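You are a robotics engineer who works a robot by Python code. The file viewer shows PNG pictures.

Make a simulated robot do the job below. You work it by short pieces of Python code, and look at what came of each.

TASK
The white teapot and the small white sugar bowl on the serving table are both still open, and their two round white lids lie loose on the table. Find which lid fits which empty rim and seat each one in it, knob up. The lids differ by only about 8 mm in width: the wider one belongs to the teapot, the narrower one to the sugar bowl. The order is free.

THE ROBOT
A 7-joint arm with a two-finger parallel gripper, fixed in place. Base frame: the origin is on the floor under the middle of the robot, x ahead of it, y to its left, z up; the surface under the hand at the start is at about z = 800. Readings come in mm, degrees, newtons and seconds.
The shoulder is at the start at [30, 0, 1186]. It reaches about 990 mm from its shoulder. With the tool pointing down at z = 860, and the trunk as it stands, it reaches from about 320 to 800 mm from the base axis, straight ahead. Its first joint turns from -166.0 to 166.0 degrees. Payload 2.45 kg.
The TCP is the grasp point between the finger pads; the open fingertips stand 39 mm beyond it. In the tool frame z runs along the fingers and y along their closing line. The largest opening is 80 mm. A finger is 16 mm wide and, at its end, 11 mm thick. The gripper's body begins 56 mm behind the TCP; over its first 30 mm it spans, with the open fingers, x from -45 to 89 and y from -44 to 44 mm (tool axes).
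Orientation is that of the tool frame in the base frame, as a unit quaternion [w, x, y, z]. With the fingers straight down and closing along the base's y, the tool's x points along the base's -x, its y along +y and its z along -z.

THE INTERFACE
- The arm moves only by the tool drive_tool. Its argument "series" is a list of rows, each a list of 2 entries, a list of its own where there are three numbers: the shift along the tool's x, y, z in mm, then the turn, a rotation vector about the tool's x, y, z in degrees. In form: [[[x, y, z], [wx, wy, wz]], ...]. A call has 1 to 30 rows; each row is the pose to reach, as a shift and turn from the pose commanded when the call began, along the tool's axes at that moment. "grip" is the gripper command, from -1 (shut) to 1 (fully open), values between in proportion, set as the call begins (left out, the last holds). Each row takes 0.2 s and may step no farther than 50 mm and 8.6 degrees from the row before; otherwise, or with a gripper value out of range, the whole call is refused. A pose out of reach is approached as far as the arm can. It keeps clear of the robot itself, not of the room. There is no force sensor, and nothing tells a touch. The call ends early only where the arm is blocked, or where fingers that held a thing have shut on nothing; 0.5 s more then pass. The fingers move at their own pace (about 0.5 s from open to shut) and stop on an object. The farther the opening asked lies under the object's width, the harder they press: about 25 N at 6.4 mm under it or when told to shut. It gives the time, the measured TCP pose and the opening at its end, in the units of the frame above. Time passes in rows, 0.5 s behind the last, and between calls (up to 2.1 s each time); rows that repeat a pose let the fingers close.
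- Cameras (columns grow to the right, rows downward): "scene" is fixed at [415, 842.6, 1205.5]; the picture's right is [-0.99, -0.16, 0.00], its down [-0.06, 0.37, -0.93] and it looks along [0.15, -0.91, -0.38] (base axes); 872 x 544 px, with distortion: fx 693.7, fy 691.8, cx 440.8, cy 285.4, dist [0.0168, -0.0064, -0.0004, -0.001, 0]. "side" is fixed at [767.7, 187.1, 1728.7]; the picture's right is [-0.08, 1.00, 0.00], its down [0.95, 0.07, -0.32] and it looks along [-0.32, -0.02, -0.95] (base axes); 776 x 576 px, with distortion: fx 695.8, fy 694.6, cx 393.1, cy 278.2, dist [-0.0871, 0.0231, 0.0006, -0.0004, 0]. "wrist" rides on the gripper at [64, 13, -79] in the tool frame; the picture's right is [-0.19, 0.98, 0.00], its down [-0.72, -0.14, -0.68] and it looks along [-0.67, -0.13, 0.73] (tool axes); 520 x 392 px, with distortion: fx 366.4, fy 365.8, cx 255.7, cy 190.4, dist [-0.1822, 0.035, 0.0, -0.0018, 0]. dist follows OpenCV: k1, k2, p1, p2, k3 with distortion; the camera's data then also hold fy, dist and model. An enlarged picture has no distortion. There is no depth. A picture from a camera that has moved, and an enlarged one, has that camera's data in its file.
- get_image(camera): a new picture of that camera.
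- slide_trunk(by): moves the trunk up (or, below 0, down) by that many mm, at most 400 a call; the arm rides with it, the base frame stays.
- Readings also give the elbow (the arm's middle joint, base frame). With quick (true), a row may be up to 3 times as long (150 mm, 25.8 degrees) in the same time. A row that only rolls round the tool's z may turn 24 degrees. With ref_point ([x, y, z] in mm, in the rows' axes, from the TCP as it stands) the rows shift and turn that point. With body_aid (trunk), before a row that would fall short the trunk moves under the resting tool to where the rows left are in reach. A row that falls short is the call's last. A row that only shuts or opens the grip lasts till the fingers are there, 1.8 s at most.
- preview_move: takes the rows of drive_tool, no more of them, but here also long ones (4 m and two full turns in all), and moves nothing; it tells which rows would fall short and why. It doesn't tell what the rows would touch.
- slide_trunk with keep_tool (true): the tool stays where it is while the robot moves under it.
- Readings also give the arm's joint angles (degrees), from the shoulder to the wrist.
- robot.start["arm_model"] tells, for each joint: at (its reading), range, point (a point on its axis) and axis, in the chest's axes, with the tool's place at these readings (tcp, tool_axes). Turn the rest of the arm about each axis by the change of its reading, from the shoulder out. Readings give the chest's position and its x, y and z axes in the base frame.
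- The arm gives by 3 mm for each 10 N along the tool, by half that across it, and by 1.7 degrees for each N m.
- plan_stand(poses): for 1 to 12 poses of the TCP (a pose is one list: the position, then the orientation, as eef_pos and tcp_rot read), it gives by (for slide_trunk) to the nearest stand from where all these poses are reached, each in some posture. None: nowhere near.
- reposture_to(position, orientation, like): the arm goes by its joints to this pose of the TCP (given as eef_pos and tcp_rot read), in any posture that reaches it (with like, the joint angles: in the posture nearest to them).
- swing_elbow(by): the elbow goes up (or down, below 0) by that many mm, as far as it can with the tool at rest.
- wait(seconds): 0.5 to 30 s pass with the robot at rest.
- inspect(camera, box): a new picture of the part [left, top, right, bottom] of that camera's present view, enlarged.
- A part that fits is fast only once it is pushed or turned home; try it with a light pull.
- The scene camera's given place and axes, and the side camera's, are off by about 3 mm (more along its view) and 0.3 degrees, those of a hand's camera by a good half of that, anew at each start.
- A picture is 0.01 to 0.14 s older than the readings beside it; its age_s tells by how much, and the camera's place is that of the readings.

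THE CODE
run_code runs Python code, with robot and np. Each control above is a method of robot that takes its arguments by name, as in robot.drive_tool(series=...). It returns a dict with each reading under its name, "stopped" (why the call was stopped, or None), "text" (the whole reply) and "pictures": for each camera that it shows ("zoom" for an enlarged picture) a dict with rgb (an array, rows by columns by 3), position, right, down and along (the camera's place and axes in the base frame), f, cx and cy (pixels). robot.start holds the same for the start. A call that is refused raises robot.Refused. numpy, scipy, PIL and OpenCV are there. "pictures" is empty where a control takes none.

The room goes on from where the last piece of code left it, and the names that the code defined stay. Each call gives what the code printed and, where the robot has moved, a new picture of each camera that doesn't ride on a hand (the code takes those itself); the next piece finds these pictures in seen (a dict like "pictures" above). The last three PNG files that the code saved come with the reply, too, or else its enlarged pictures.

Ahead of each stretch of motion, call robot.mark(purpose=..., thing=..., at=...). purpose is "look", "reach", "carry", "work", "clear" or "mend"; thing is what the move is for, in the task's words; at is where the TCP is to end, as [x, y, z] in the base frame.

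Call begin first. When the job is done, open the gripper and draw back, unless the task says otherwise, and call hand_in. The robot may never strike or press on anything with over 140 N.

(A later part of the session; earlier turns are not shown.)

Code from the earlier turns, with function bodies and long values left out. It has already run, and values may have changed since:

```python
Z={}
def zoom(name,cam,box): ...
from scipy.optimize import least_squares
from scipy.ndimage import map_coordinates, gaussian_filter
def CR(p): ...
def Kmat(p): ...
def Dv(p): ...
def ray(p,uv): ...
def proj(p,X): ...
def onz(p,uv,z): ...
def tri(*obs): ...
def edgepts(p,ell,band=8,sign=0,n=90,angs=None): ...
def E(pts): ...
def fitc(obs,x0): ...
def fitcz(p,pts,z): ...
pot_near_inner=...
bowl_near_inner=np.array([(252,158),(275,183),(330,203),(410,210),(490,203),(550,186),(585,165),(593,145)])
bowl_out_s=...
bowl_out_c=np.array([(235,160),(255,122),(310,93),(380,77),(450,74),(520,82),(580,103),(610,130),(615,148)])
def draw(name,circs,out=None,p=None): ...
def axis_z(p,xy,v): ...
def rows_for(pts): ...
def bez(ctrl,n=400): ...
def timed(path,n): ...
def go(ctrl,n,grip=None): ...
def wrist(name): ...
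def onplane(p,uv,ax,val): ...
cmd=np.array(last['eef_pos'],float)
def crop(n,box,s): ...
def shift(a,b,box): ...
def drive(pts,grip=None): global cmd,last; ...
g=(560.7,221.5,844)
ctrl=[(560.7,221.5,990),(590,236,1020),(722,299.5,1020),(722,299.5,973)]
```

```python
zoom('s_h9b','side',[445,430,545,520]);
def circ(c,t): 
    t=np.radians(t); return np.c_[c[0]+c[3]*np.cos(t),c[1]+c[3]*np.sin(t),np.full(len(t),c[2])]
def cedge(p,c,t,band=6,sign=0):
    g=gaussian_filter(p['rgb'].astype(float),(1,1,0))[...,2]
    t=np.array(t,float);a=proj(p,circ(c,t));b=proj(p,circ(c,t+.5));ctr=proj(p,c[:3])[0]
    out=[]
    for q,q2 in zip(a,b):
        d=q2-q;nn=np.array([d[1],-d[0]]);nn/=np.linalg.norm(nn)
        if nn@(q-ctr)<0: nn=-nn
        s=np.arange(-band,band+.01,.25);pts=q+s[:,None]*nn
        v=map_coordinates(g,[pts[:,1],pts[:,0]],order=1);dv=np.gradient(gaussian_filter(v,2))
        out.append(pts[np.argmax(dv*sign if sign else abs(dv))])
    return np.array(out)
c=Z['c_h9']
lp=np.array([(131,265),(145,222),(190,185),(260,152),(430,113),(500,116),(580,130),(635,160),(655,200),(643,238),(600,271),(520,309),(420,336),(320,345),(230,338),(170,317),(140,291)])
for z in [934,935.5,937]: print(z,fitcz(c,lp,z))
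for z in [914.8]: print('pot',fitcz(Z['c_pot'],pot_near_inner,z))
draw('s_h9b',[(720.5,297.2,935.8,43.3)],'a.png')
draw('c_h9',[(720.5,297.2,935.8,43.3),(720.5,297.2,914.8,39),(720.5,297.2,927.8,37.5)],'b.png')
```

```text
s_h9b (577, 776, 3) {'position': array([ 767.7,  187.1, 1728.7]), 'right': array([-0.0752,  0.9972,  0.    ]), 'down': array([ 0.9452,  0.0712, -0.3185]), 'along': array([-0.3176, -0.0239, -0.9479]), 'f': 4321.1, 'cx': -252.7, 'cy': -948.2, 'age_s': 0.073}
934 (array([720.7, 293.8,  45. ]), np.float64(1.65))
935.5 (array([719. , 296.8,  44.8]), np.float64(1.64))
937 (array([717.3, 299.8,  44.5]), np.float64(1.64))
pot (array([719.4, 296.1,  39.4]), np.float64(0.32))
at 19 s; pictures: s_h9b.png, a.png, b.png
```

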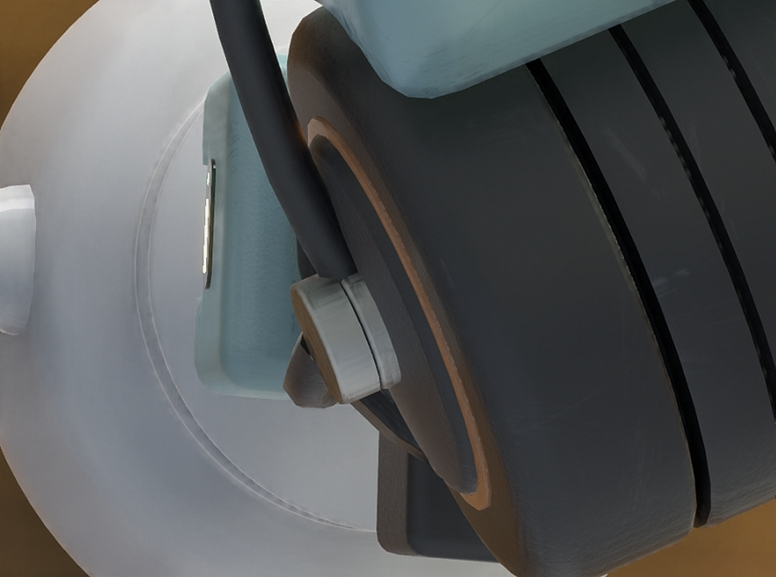

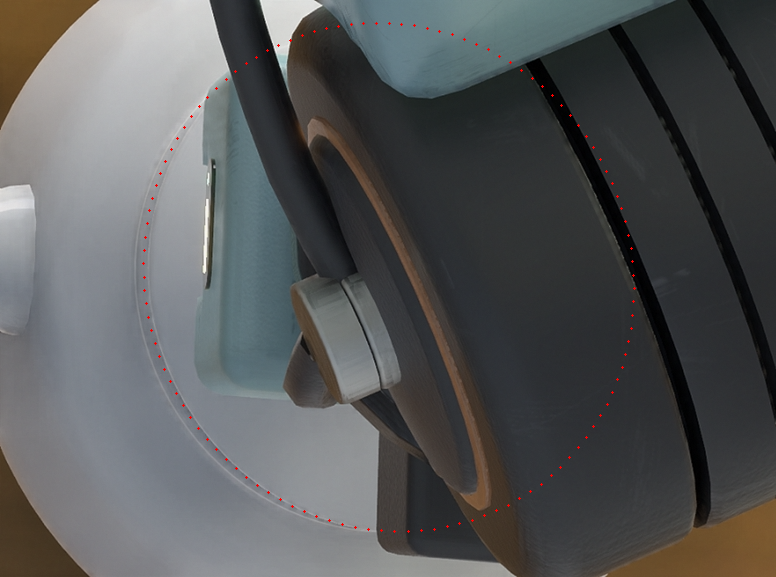

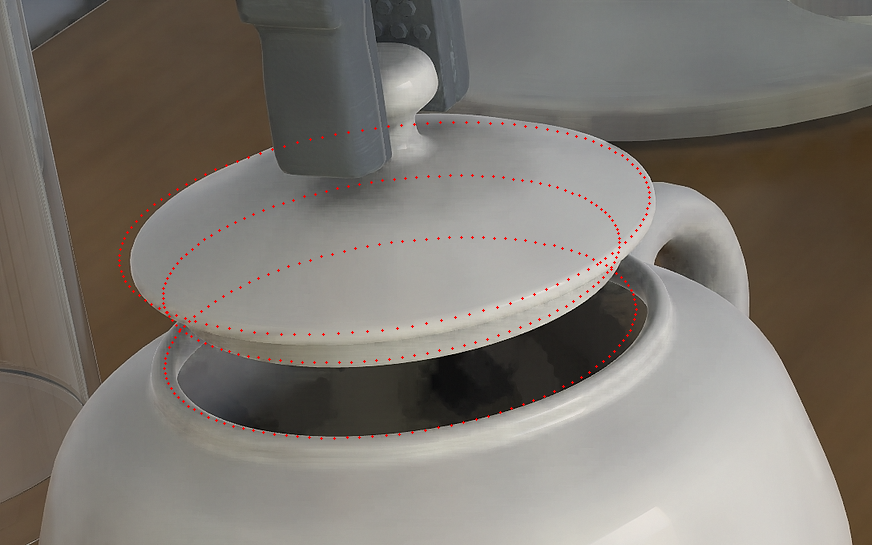

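```python
robot.mark(purpose='carry',thing='wider lid into the teapot rim',at=[721.8,298.8,953.5])
go([(721.8,298.8,968),(721.8,298.8,953.5)],6)
wrist('w10')
zoom('c_h10','scene',[145,275,295,375]);
zoom('s_h10','side',[445,430,545,520]);
print('pot shift',shift('c_h9','c_h10',(690,170,860,540)))
```

```text
cmd [721.8 298.8 953.5] {'clock': 20.7, 'stopped': None, 'eef_pos': [721.5, 298.7, 955.6], 'tcp_rot': [-0.002, 0.0, 1.0, 0.0], 'opening': 19.2}
c_h10 (545, 872, 3) {'position': array([ 415. ,  842.6, 1205.5]), 'right': array([-0.9868, -0.1621,  0.    ]), 'down': array([-0.0611,  0.372 , -0.9262]), 'along': array([ 0.1501, -0.914 , -0.377 ]), 'f': 3775.3, 'cx': 1633.8, 'cy': 56.4, 'age_s': 0.078}
s_h10 (577, 776, 3) {'position': array([ 767.7,  187.1, 1728.7]), 'right': array([-0.0752,  0.9972,  0.    ]), 'down': array([ 0.9452,  0.0712, -0.3185]), 'along': array([-0.3176, -0.0239, -0.9479]), 'f': 4321.1, 'cx': -252.7, 'cy': -948.2, 'age_s': 0.097}
pot shift [-0.02687491 -0.01197029]
at 21 s; pictures: scene, side, w10.png, c_h10.png, s_h10.png
```

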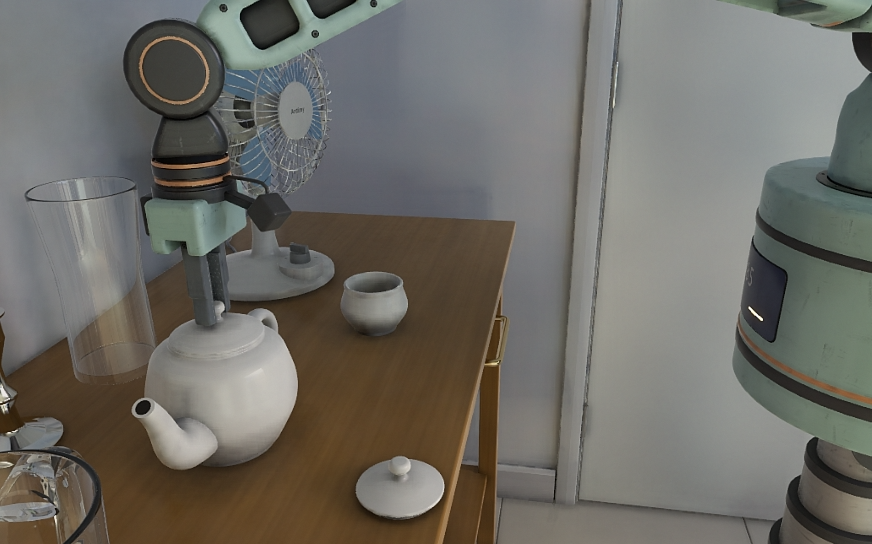

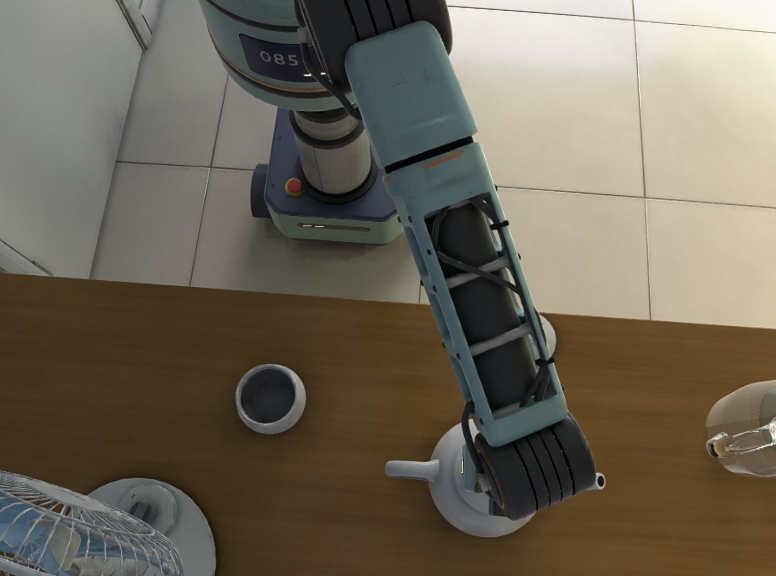

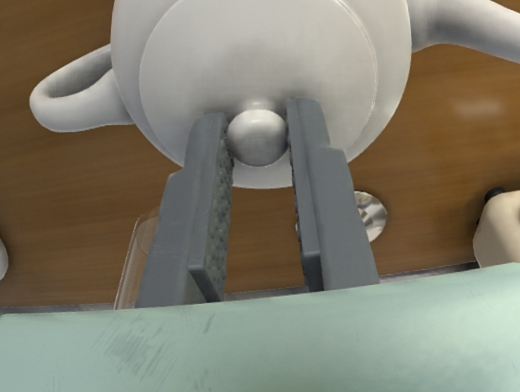

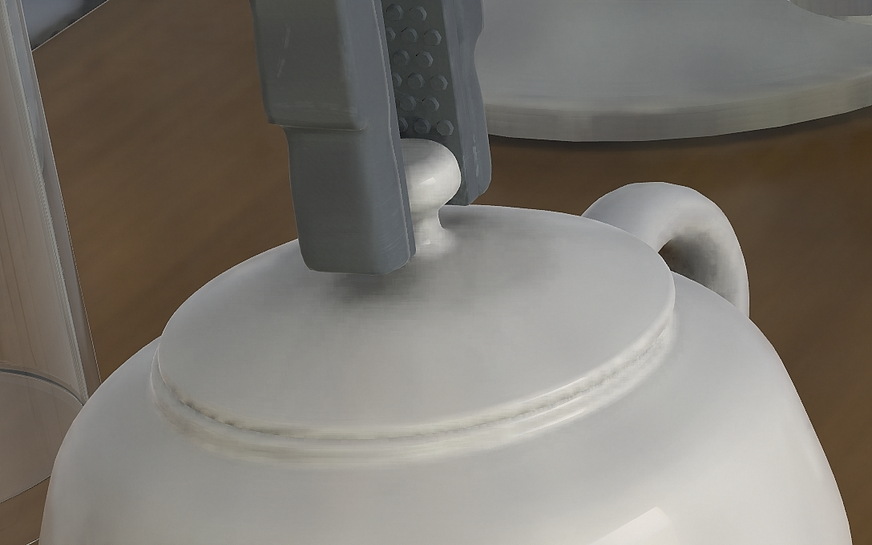

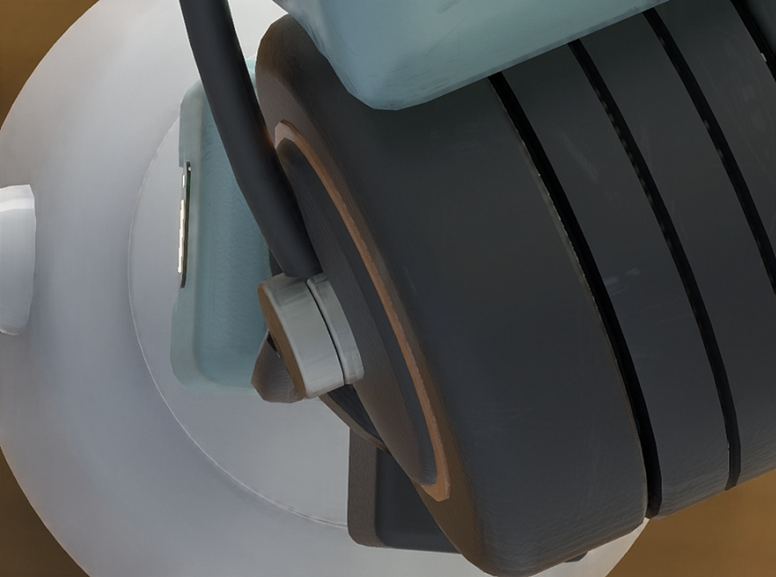

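```python
robot.mark(purpose='clear',thing='wider lid',at=[721.8,298.8,990])
r=drive([cmd.copy()],grip=-0.25)
assert r['opening']>27
ctrl=[(721.8,298.8,1025),(680,311,1030),(534,354.7,1010),(534,354.7,960),(534,354.7,875)]
b=bez([cmd]+ctrl);print(b[::25].round(0))
robot.mark(purpose='reach',thing='narrower lid',at=[534,354.7,842])
go(ctrl,15)
wrist('w11')
zoom('c_h11','scene',[335,415,465,525]);
zoom('w11z','wrist',[130,0,390,196]);
```

```text
cmd [721.8 298.8 953.5] {'clock': 21.4, 'stopped': None, 'eef_pos': [721.3, 298.8, 955.3], 'tcp_rot': [-0.001, 0.0, 1.0, 0.0], 'opening': 30.6}
[[ 722.  299.  954.]
 [ 720.  299.  973.]
 [ 714.  301.  989.]
 [ 705.  304. 1000.]
 [ 691.  308. 1007.]
 [ 675.  313. 1011.]
 [ 655.  318. 1012.]
 [ 635.  325. 1010.]
 [ 614.  331. 1005.]
 [ 595.  337.  997.]
 [ 577.  342.  987.]
 [ 561.  347.  975.]
 [ 549.  350.  960.]
 [ 541.  353.  942.]
 [ 536.  354.  922.]
 [ 534.  355.  899.]]
cmd [534.  354.7 875. ] {'clock': 25.0, 'stopped': None, 'eef_pos': [532.7, 354.9, 874.6], 'tcp_rot': [-0.001, 0.0, 1.0, 0.0], 'opening': 30.6}
c_h11 (545, 872, 3) {'position': array([ 415. ,  842.6, 1205.5]), 'right': array([-0.9868, -0.1621,  0.    ]), 'down': array([-0.0611,  0.372 , -0.9262]), 'along': array([ 0.1501, -0.914 , -0.377 ]), 'f': 3434.0, 'cx': 637.4, 'cy': -642.8, 'age_s': 0.099}
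w11z (392, 520, 3) {'position': array([469.6, 367.7, 954.3]), 'right': array([1.938e-01, 9.810e-01, 8.000e-04]), 'down': array([ 0.7187, -0.1425,  0.6805]), 'along': array([ 0.6678, -0.1313, -0.7327]), 'f': 673.0, 'cx': 249.8, 'cy': 380.9, 'age_s': 0.069}
at 25 s; pictures: scene, side, w11.png, c_h11.png, w11z.png
```

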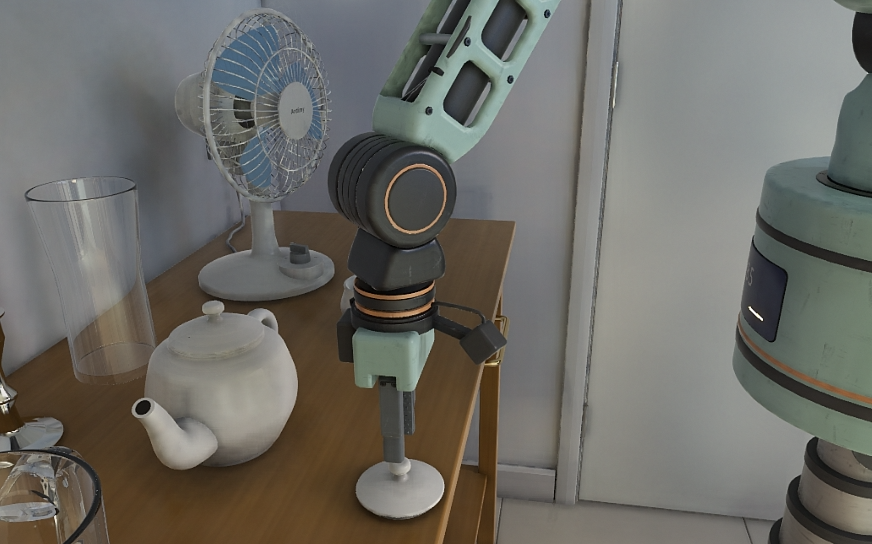

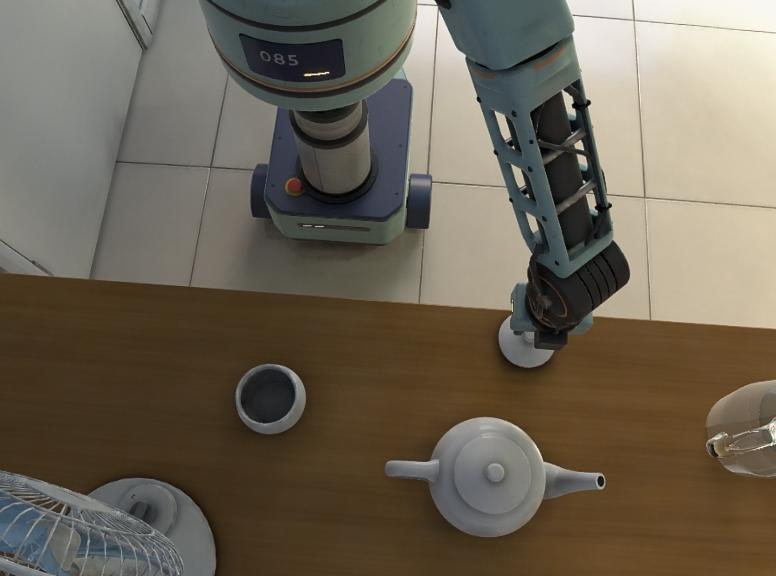

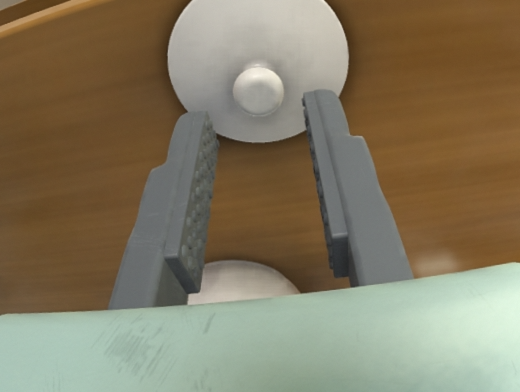

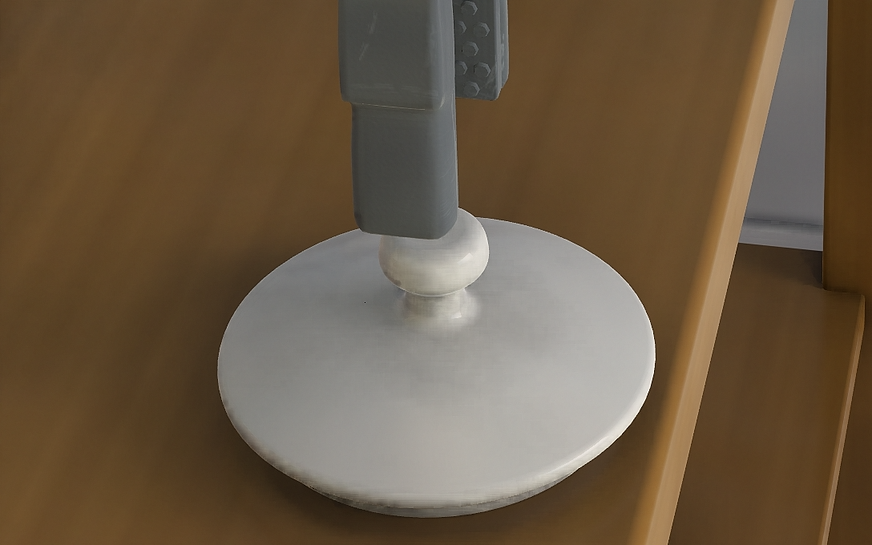

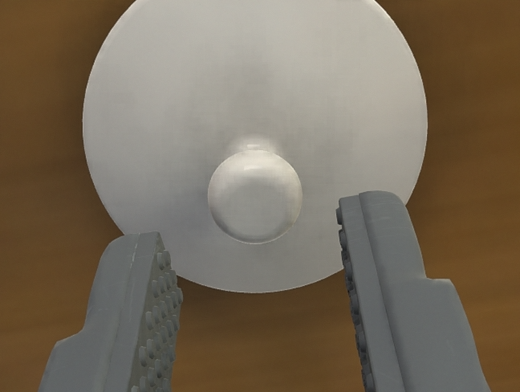

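```python
def rel(p,uv): return (onplane(p,[uv],0,p['position'][0]+64)[0]-p['position']).round(1)
print('good grasp',rel(Z['w8z'],(253.5,267)),'w6',rel(Z['w6z'],(243,158)),'now',rel(Z['w11z'],(255,197)),'w1',rel(Z['w1z'],(272.5,119)))
c=Z['c_h11']
print('near tip',onplane(c,[(357,226),(405,237),(458,226)],1,354.7+26.3),'knob',onplane(Z['c_l2'],[(433,154)],1,354.7))
c=Z['c_h6']
print('near tip h6',onplane(c,[(361,337),(407,347),(456,340)],1,221.7+26),'knob',onplane(Z['c_l1b'],[(422.5,167.5)],1,221.7))
```

```text
good grasp [ 64.  -12.2 -94.1] w6 [ 64.  -12.3 -94.1] now [  64.   -11.5 -124.3] w1 [  64.    -6.8 -161.8]
near tip [[538.2 381.  855.7]
 [530.  381.  854.4]
 [520.9 381.  857.7]] knob [[531.5 354.7 832.3]]
near tip h6 [[565.9 247.7 825.6]
 [557.6 247.7 824.4]
 [548.6 247.7 826.7]] knob [[557.3 221.7 836.2]]
at 25 s; pictures: none, as the robot has not moved
```

```python
g=(535.3,355.1,841.5)
robot.mark(purpose='reach',thing='narrower lid',at=list(g))
go([(535.3,355.1,862),g],5)
drive([g,g,g],grip=-1)
wrist('w12')
zoom('c_h12','scene',[335,415,465,525]);
zoom('w12z','wrist',[120,0,400,210]);
```

```text
cmd [535.3 355.1 841.5] {'clock': 26.3, 'stopped': None, 'eef_pos': [535.7, 354.7, 842.6], 'tcp_rot': [-0.002, 0.0, 1.0, 0.0], 'opening': 30.6}
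cmd [535.3 355.1 841.5] {'clock': 27.4, 'stopped': None, 'eef_pos': [534.7, 355.6, 843.8], 'tcp_rot': [-0.002, 0.0, 1.0, 0.0], 'opening': 19.4}
c_h12 (545, 872, 3) {'position': array([ 415. ,  842.6, 1205.5]), 'right': array([-0.9868, -0.1621,  0.    ]), 'down': array([-0.0611,  0.372 , -0.9262]), 'along': array([ 0.1501, -0.914 , -0.377 ]), 'f': 3434.0, 'cx': 637.4, 'cy': -642.8, 'age_s': 0.095}
w12z (392, 520, 3) {'position': array([472.4, 367.7, 921.9]), 'right': array([ 0.1938,  0.981 , -0.    ]), 'down': array([ 0.7206, -0.1423,  0.6787]), 'along': array([ 0.6658, -0.1316, -0.7345]), 'f': 624.8, 'cx': 250.3, 'cy': 356.2, 'age_s': 0.098}
at 27 s; pictures: scene, side, w12.png, c_h12.png, w12z.png
```

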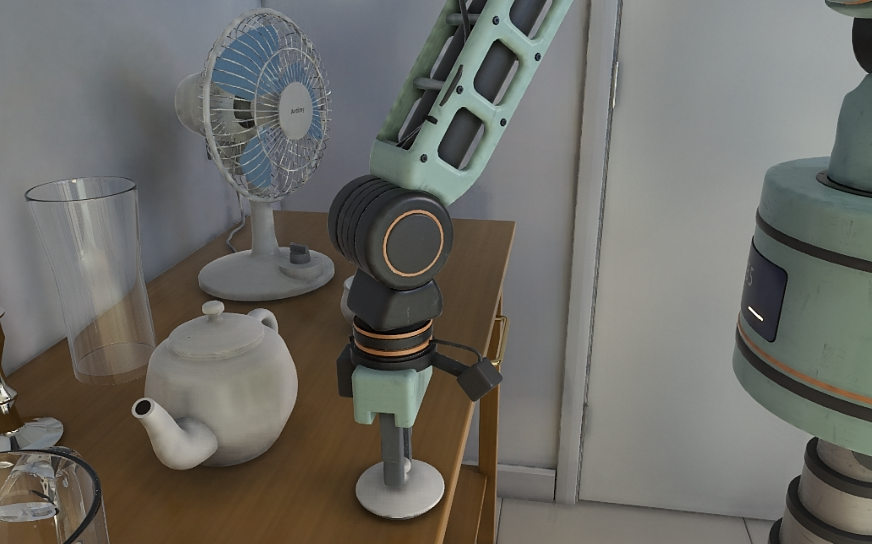

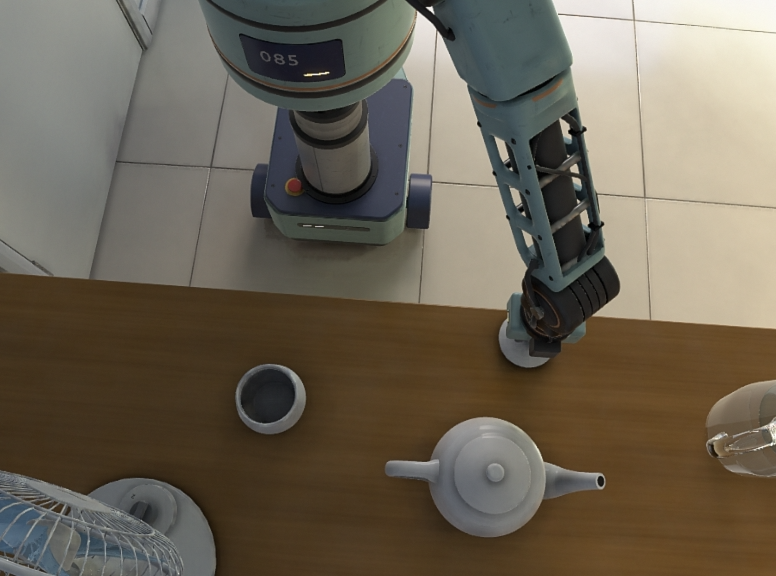

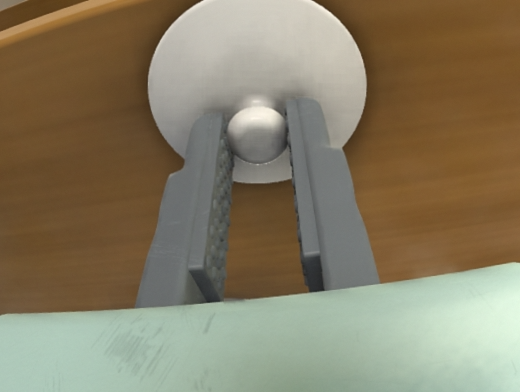

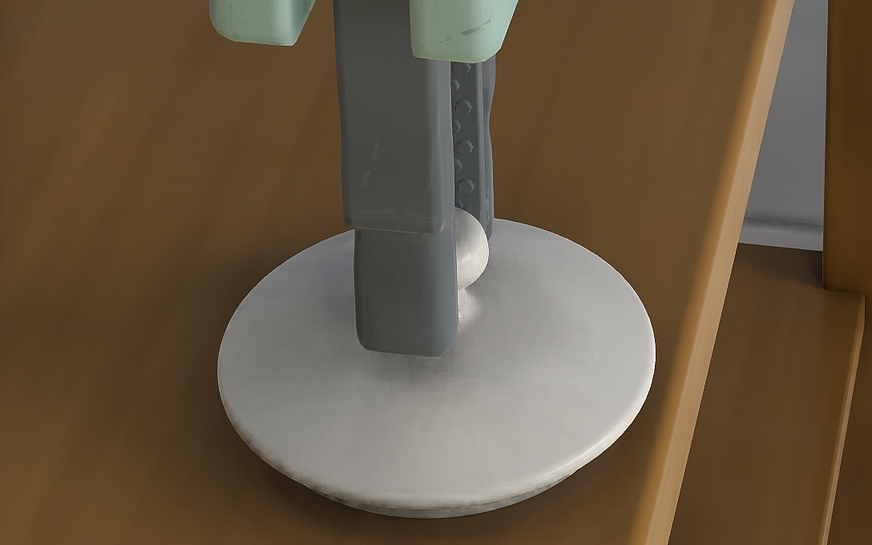

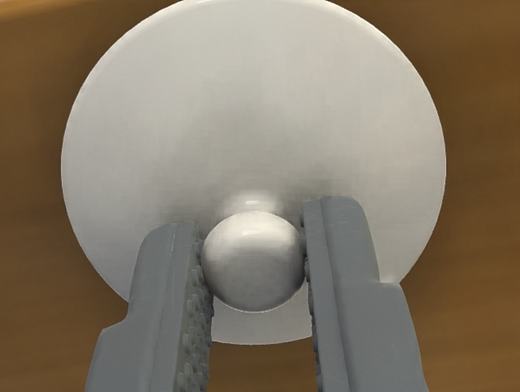

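```python
for a in ['w7z','w12z']:
    print(a,shift('w8z',a,(150,290,205,385)),shift('w8z',a,(318,290,380,385)))
print(rel(Z['w12z'],(253.5,261)))
p=Z['s_bowl']
q=np.r_[cedge(p,(643.2,20,864,38.6),np.arange(175,290,5),band=10,sign=-1)]
for z in [862,864,866]:
    print(z,'outer',fitcz(p,bowl_out_s,z),'inner near',fitcz(p,cedge(p,(644,20.9,863.7,34.1),np.arange(-20,130,5),band=8,sign=1),z), 'scene',fitcz(Z['c_bowl'],bowl_near_inner,z),fitcz(Z['c_bowl'],bowl_out_c,z))
draw('s_bowl',[(643.8,20.2,864,39.3),(643.8,20.2,864,34.8)],'a.png')
draw('c_bowl',[(643.8,20.2,864,39.3),(643.8,20.2,864,34.8)],'b.png')
```

```text
w7z [0.00841594 0.54879135] [-0.4091004  -0.06150019]
w12z [-0.14446077  0.33640665] [ 0.08115318 -0.02635998]
[ 64.  -12.  -96.3]
862 outer (array([643.2,  19.8,  39.7]), np.float64(0.2)) inner near (array([643.2,  19.9,  34.8]), np.float64(0.06)) scene (array([641.9,  14.2,  35.5]), np.float64(0.24)) (array([642.2,  13.2,  39.1]), np.float64(0.58))
864 outer (array([643.5,  20.2,  39.6]), np.float64(0.2)) inner near (array([643.5,  20.3,  34.7]), np.float64(0.06)) scene (array([640.6,  19. ,  35.3]), np.float64(0.24)) (array([640.9,  18. ,  38.9]), np.float64(0.58))
866 outer (array([643.8,  20.6,  39.5]), np.float64(0.2)) inner near (array([643.8,  20.7,  34.6]), np.float64(0.06)) scene (array([639.2,  23.8,  35.1]), np.float64(0.24)) (array([639.6,  22.9,  38.6]), np.float64(0.57))
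at 27 s; pictures: a.png, b.png
```

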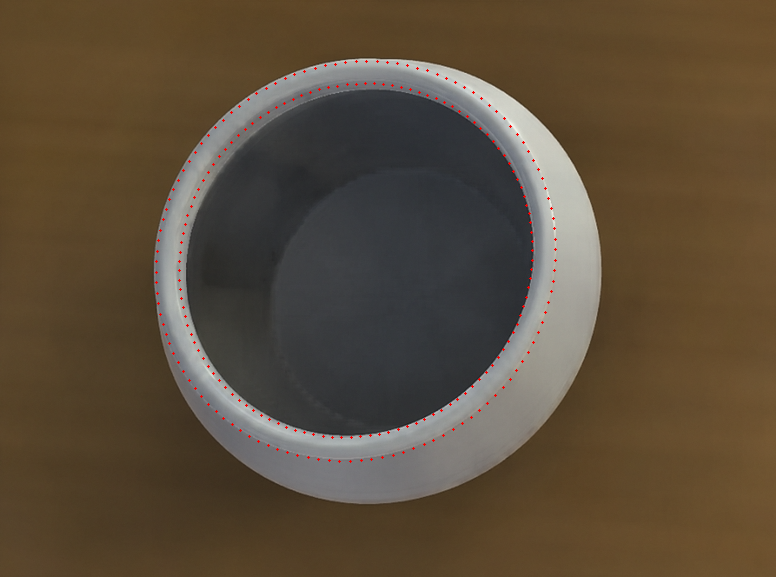

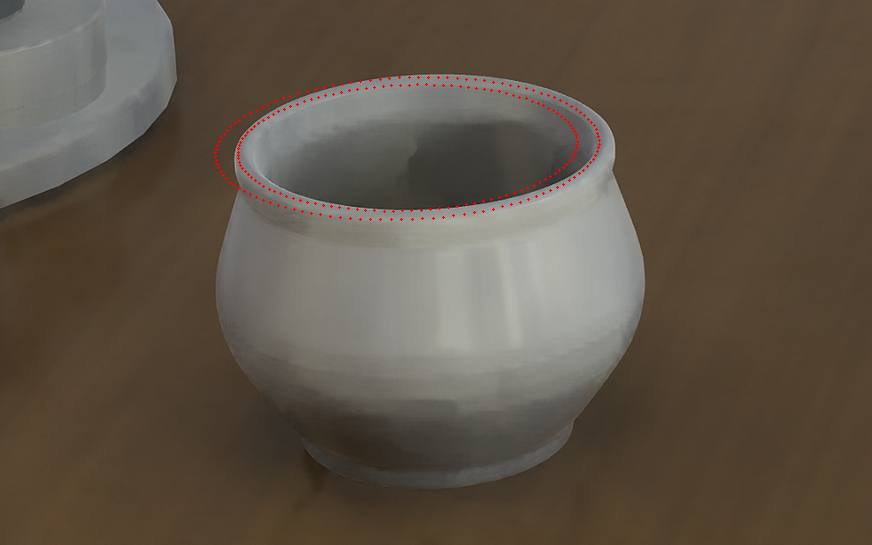

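```python
ctrl=[(535.3,355.1,950),(550,300,955),(625,60,965),(645.2,22.2,975),(645.2,22.2,920)]
b=bez([cmd]+ctrl)
s=np.r_[0,np.cumsum(np.linalg.norm(np.diff(b,axis=0),axis=1))]
t=np.arange(1,23)/22;u=(10*t**3-15*t**4+6*t**5)*s[-1]
pts=np.array([np.interp(u,s,b[:,i]) for i in range(3)]).T
print(pts.round(0)[[0,1,2,3,4,8,12,13,14,15,16,18]])
robot.mark(purpose='carry',thing='narrower lid to the sugar bowl',at=[645.2,22.2,902])
drive(pts)
wrist('w13')
zoom('c_h13','scene',[320,235,430,320]);
zoom('s_h13','side',[215,355,330,445]);
```

```text
[[535. 355. 842.]
 [535. 355. 844.]
 [535. 355. 850.]
 [536. 354. 861.]
 [536. 352. 876.]
 [560. 274. 941.]
 [603. 138. 959.]
 [614. 106. 960.]
 [624.  78. 959.]
 [632.  55. 956.]
 [639.  36. 949.]
 [645.  23. 929.]]
cmd [645.2  22.2 920. ] {'clock': 32.3, 'stopped': None, 'eef_pos': [645.2, 23.0, 920.3], 'tcp_rot': [-0.002, 0.0, 1.0, 0.0], 'opening': 19.4}
c_h13 (545, 872, 3) {'position': array([ 415. ,  842.6, 1205.5]), 'right': array([-0.9868, -0.1621,  0.    ]), 'down': array([-0.0611,  0.372 , -0.9262]), 'along': array([ 0.1501, -0.914 , -0.377 ]), 'f': 4437.0, 'cx': 856.3, 'cy': 323.1, 'age_s': 0.102}
s_h13 (577, 776, 3) {'position': array([ 767.7,  187.1, 1728.7]), 'right': array([-0.0752,  0.9972,  0.    ]), 'down': array([ 0.9452,  0.0712, -0.3185]), 'along': array([-0.3176, -0.0239, -0.9479]), 'f': 4378.4, 'cx': 1152.8, 'cy': -484.9, 'age_s': 0.088}
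at 32 s; pictures: scene, side, w13.png, c_h13.png, s_h13.png
```

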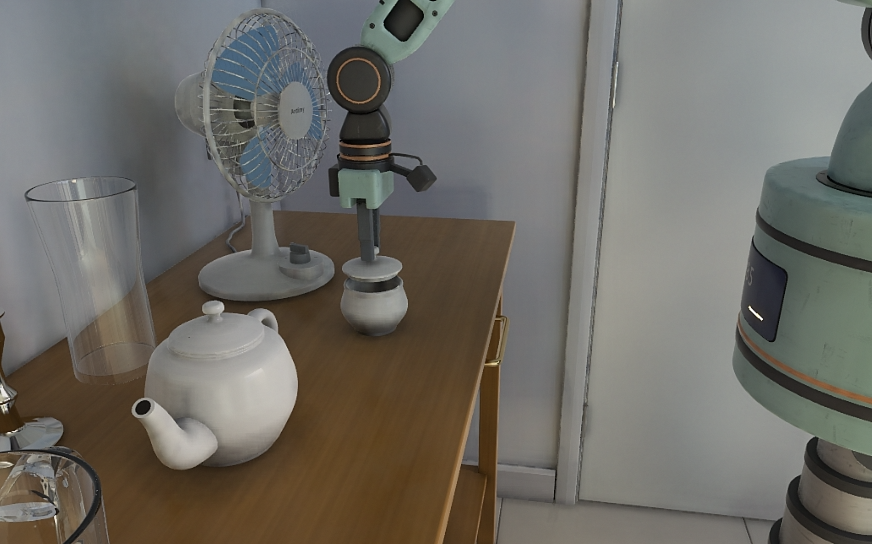

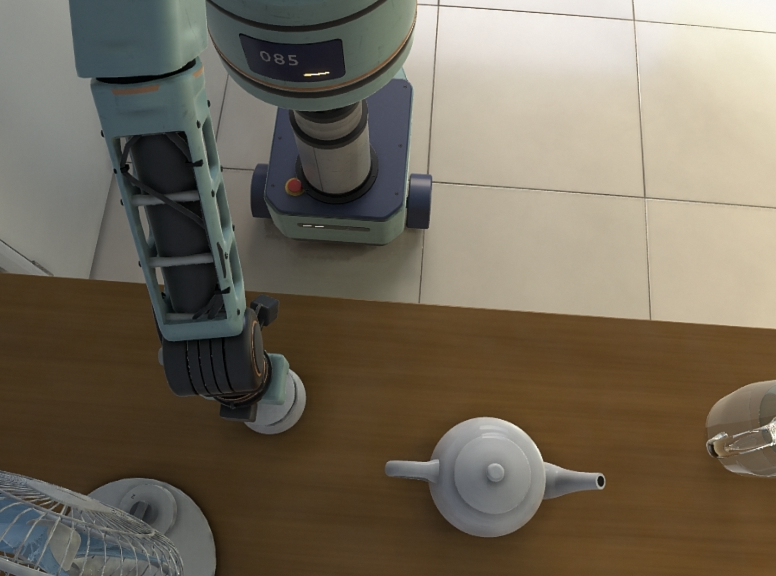

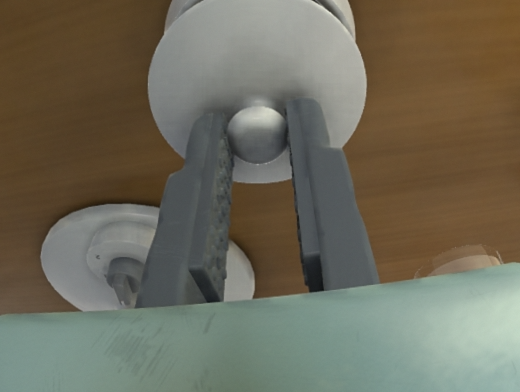

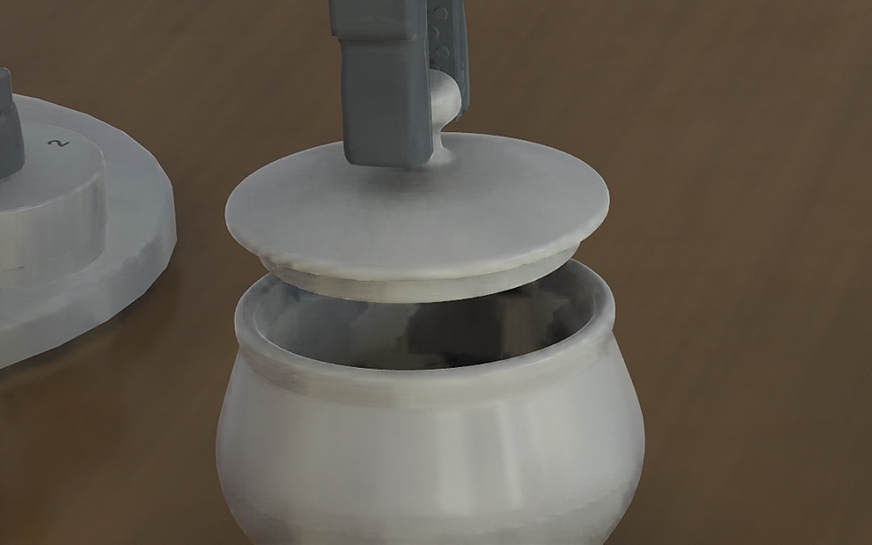

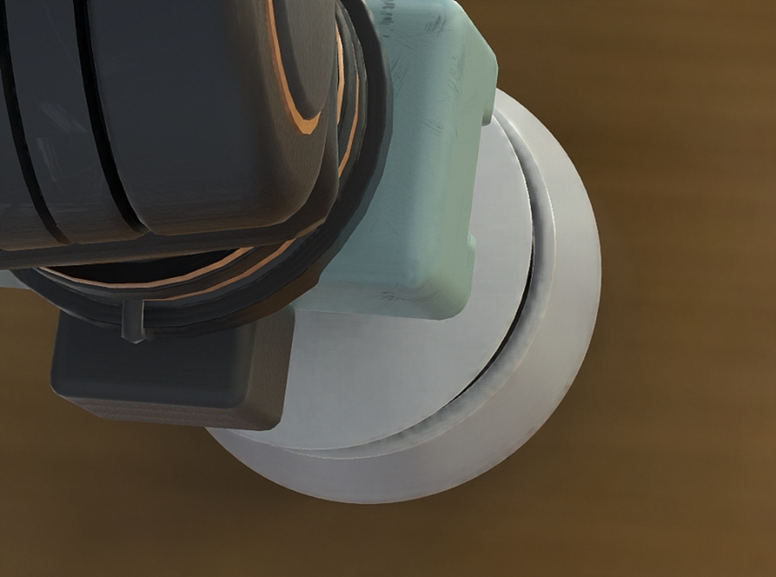

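```python
p=Z['s_h13'];c=Z['c_h13']
lp=np.array([(225,214),(245,178),(300,152),(470,133),(540,144),(590,167),(609,200),(595,230),(550,254),(480,273),(400,280),(320,275),(260,256),(234,237)])
sp=np.array([(494,117),(520,166),(532,230),(524,295),(495,355),(450,402),(400,432),(350,447),(300,449),(250,440)])
for z in [884,885.5,887]:
    X=onz(p,sp,z)[:,:2]
    s=least_squares(lambda x:np.linalg.norm(X-x,axis=1)-39.4,[643,20])
    print(z,'side',s.x.round(1),abs(s.fun).max().round(2),'scene',fitcz(c,lp,z))
print('lid mid',onplane(c,[(417,207)],1,20.3),'rim mid',onplane(c,[(425,314)],1,20.3))
draw('s_h13',[(643.5,20.3,885.5,39.4)],'a.png')
```

```text
884 side [644.2  18.3] 0.17 scene (array([642.9,  13.4,  41.1]), np.float64(1.36))
885.5 side [644.3  18.5] 0.19 scene (array([641.9,  17.3,  40.9]), np.float64(1.36))
887 side [644.5  18.8] 0.21 scene (array([640.8,  21.2,  40.7]), np.float64(1.35))
lid mid [[641.   20.3 885.9]] rim mid [[640.2  20.3 862.4]]
at 32 s; pictures: a.png
```

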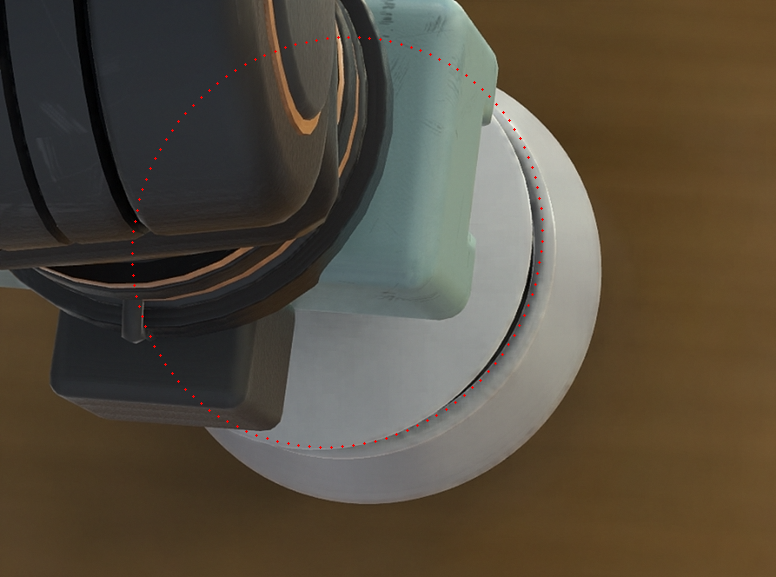

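```python
robot.mark(purpose='carry',thing='narrower lid into the sugar bowl rim',at=[644.2,23.8,900])
go([(644.2,23.8,917),(644.2,23.8,914),(644.2,23.8,900)],7)
wrist('w14')
zoom('c_h14','scene',[320,235,430,320]);
zoom('s_h14','side',[215,355,330,445]);
print('bowl shift',shift('c_h13','c_h14',(180,420,700,540)))
```

```text
cmd [644.2  23.8 900. ] {'clock': 34.1, 'stopped': None, 'eef_pos': [643.4, 24.9, 900.0], 'tcp_rot': [-0.001, 0.0, 1.0, 0.001], 'opening': 19.4}
c_h14 (545, 872, 3) {'position': array([ 415. ,  842.6, 1205.5]), 'right': array([-0.9868, -0.1621,  0.    ]), 'down': array([-0.0611,  0.372 , -0.9262]), 'along': array([ 0.1501, -0.914 , -0.377 ]), 'f': 4437.0, 'cx': 856.3, 'cy': 323.1, 'age_s': 0.078}
s_h14 (577, 776, 3) {'position': array([ 767.7,  187.1, 1728.7]), 'right': array([-0.0752,  0.9972,  0.    ]), 'down': array([ 0.9452,  0.0712, -0.3185]), 'along': array([-0.3176, -0.0239, -0.9479]), 'f': 4378.4, 'cx': 1152.8, 'cy': -484.9, 'age_s': 0.097}
bowl shift [0.00139508 0.08743124]
at 34 s; pictures: scene, side, w14.png, c_h14.png, s_h14.png
```

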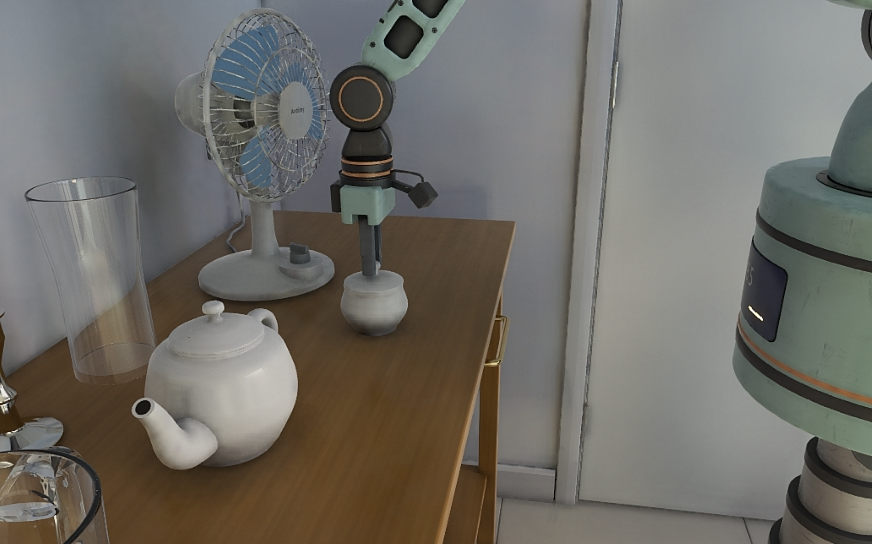

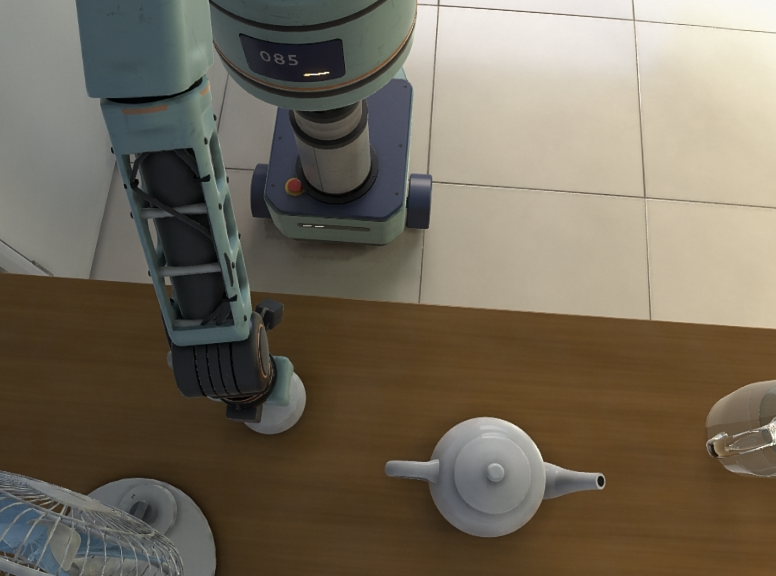

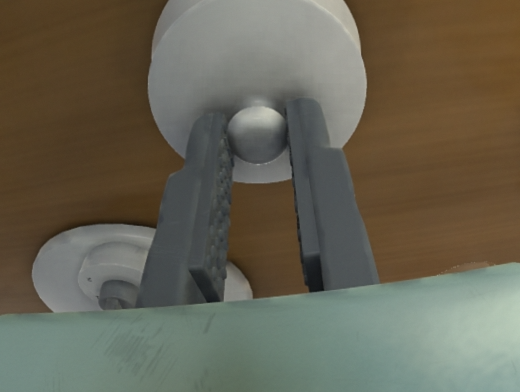

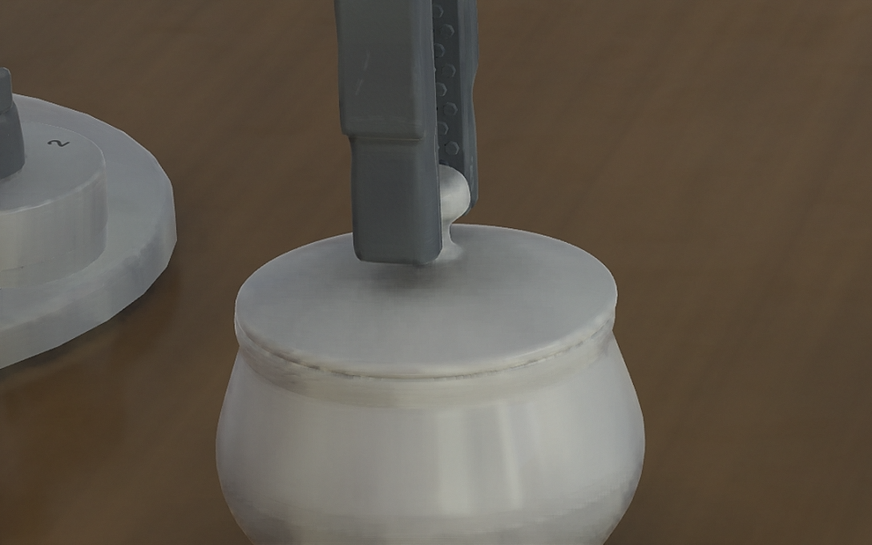

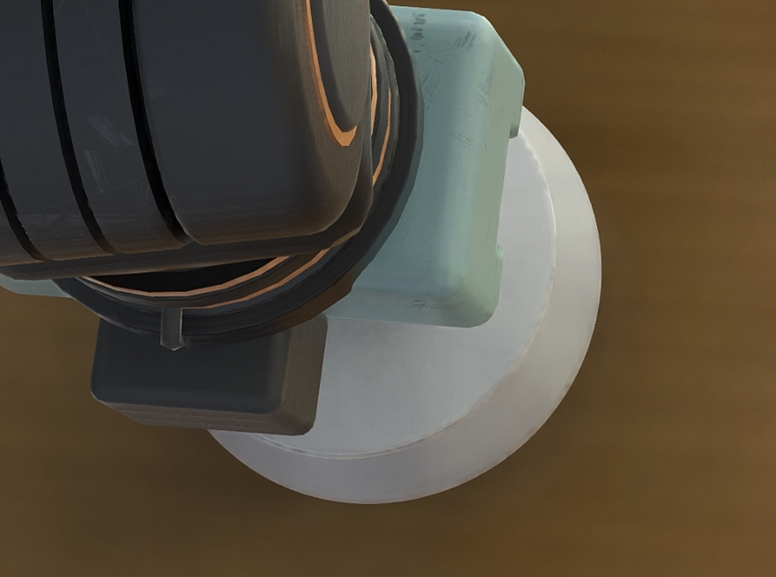

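```python
robot.mark(purpose='clear',thing='narrower lid',at=[570,24,1030])
r=drive([cmd.copy()],grip=-0.25)
assert r['opening']>27
go([(644.2,23.8,980),(630,24,1015),(570,24,1030)],8,grip=1)
zoom('c_e1','scene',[145,275,295,375]);
zoom('c_e2','scene',[320,245,430,330]);
zoom('s_e','side',[220,340,620,560]);
```

```text
cmd [644.2  23.8 900. ] {'clock': 34.8, 'stopped': None, 'eef_pos': [642.4, 23.4, 901.8], 'tcp_rot': [-0.001, 0.0, 1.0, 0.002], 'opening': 30.3}
cmd [ 570.   24. 1030.] {'clock': 36.9, 'stopped': None, 'eef_pos': [568.6, 23.8, 1031.5], 'tcp_rot': [-0.001, 0.0, 1.0, 0.001], 'opening': 79.7}
c_e1 (545, 872, 3) {'position': array([ 415. ,  842.6, 1205.5]), 'right': array([-0.9868, -0.1621,  0.    ]), 'down': array([-0.0611,  0.372 , -0.9262]), 'along': array([ 0.1501, -0.914 , -0.377 ]), 'f': 3775.3, 'cx': 1633.8, 'cy': 56.4, 'age_s': 0.092}
c_e2 (545, 872, 3) {'position': array([ 415. ,  842.6, 1205.5]), 'right': array([-0.9868, -0.1621,  0.    ]), 'down': array([-0.0611,  0.372 , -0.9262]), 'along': array([ 0.1501, -0.914 , -0.377 ]), 'f': 4437.0, 'cx': 856.3, 'cy': 258.9, 'age_s': 0.092}
s_e (577, 776, 3) {'position': array([ 767.7,  187.1, 1728.7]), 'right': array([-0.0752,  0.9972,  0.    ]), 'down': array([ 0.9452,  0.0712, -0.3185]), 'along': array([-0.3176, -0.0239, -0.9479]), 'f': 1321.6, 'cx': 334.8, 'cy': -17.4, 'age_s': 0.078}
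at 37 s; pictures: scene, side, c_e1.png, c_e2.png, s_e.png
```

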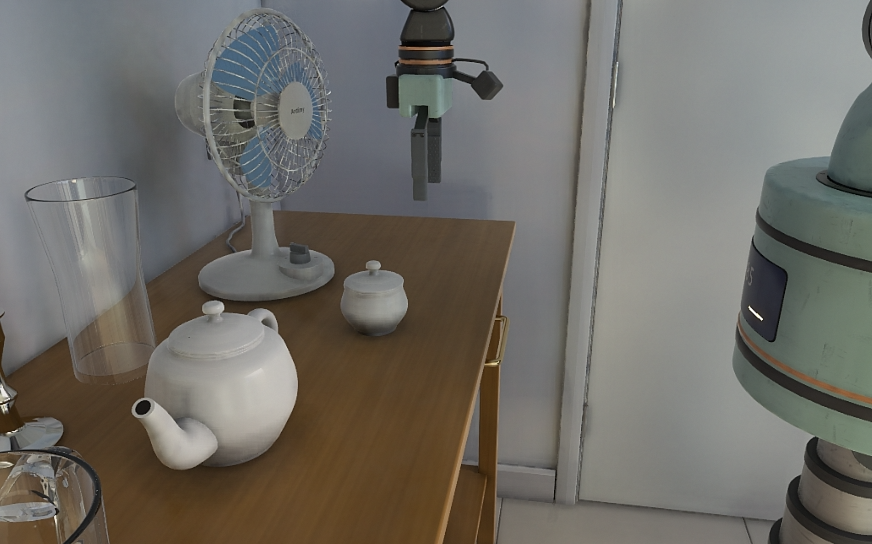

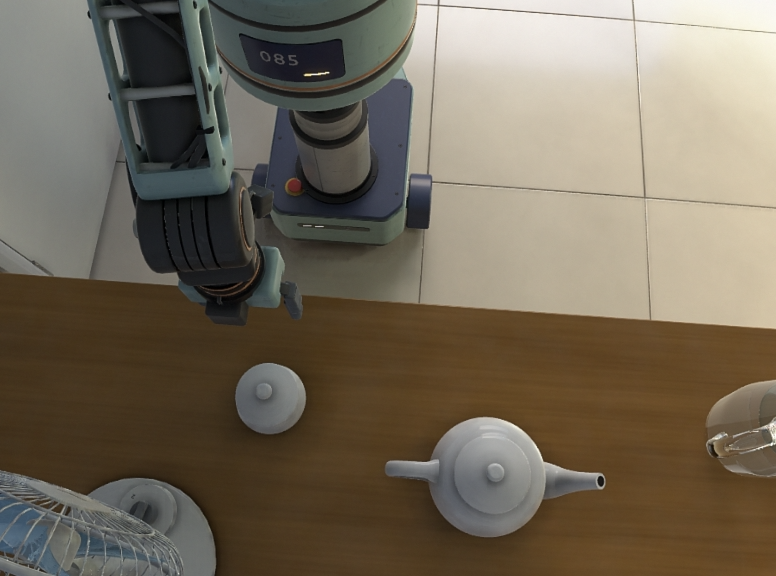

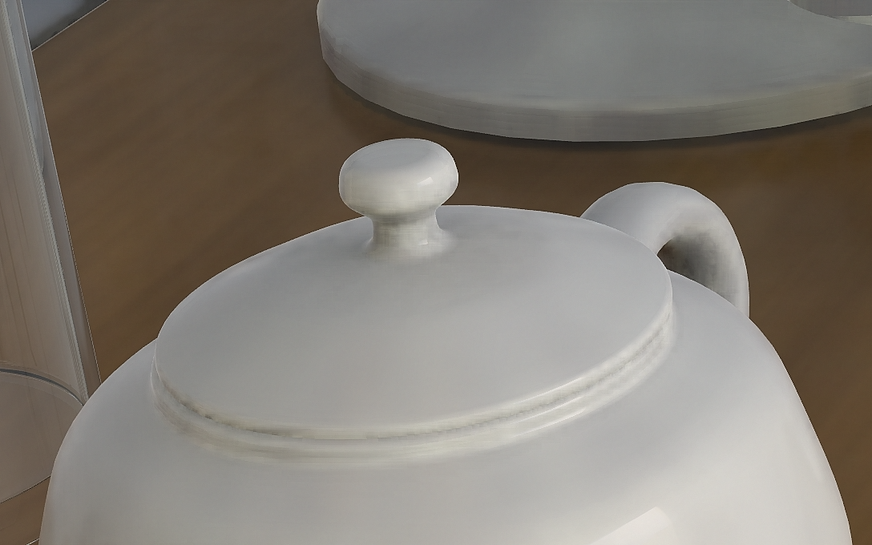

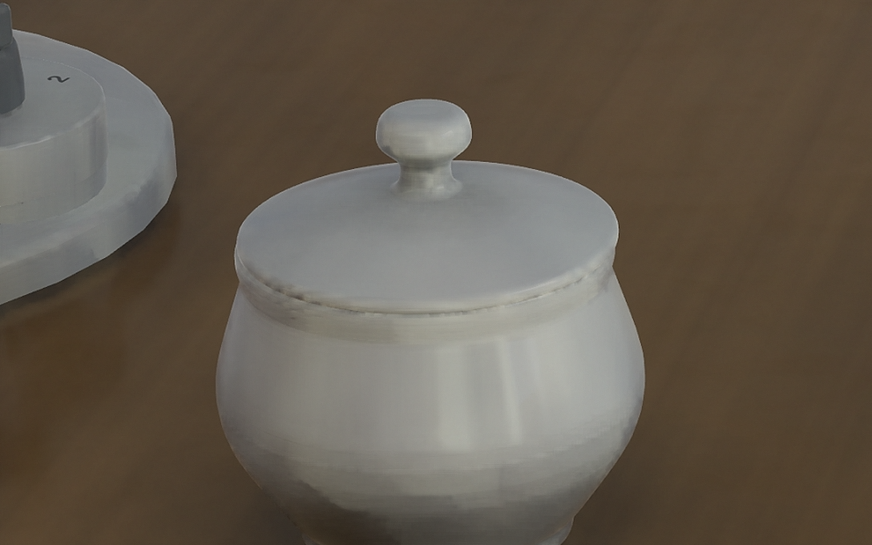

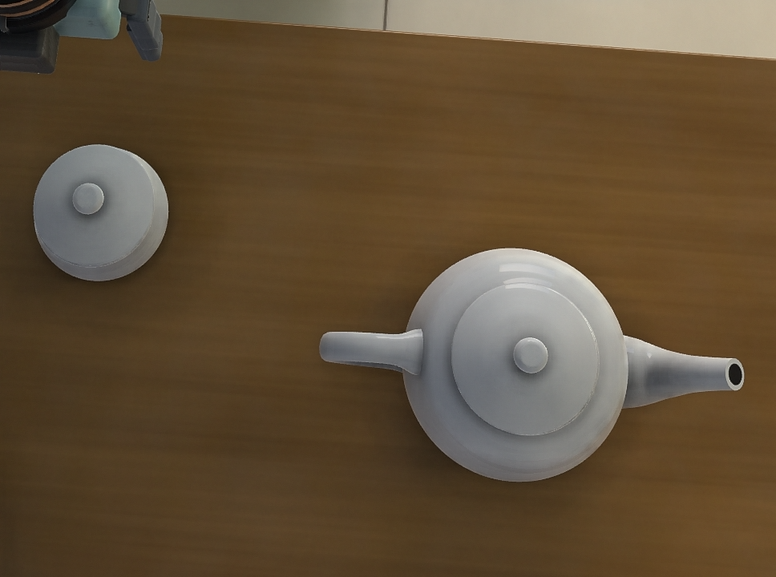

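Request:
hand_in()

```text
Handed in.
```

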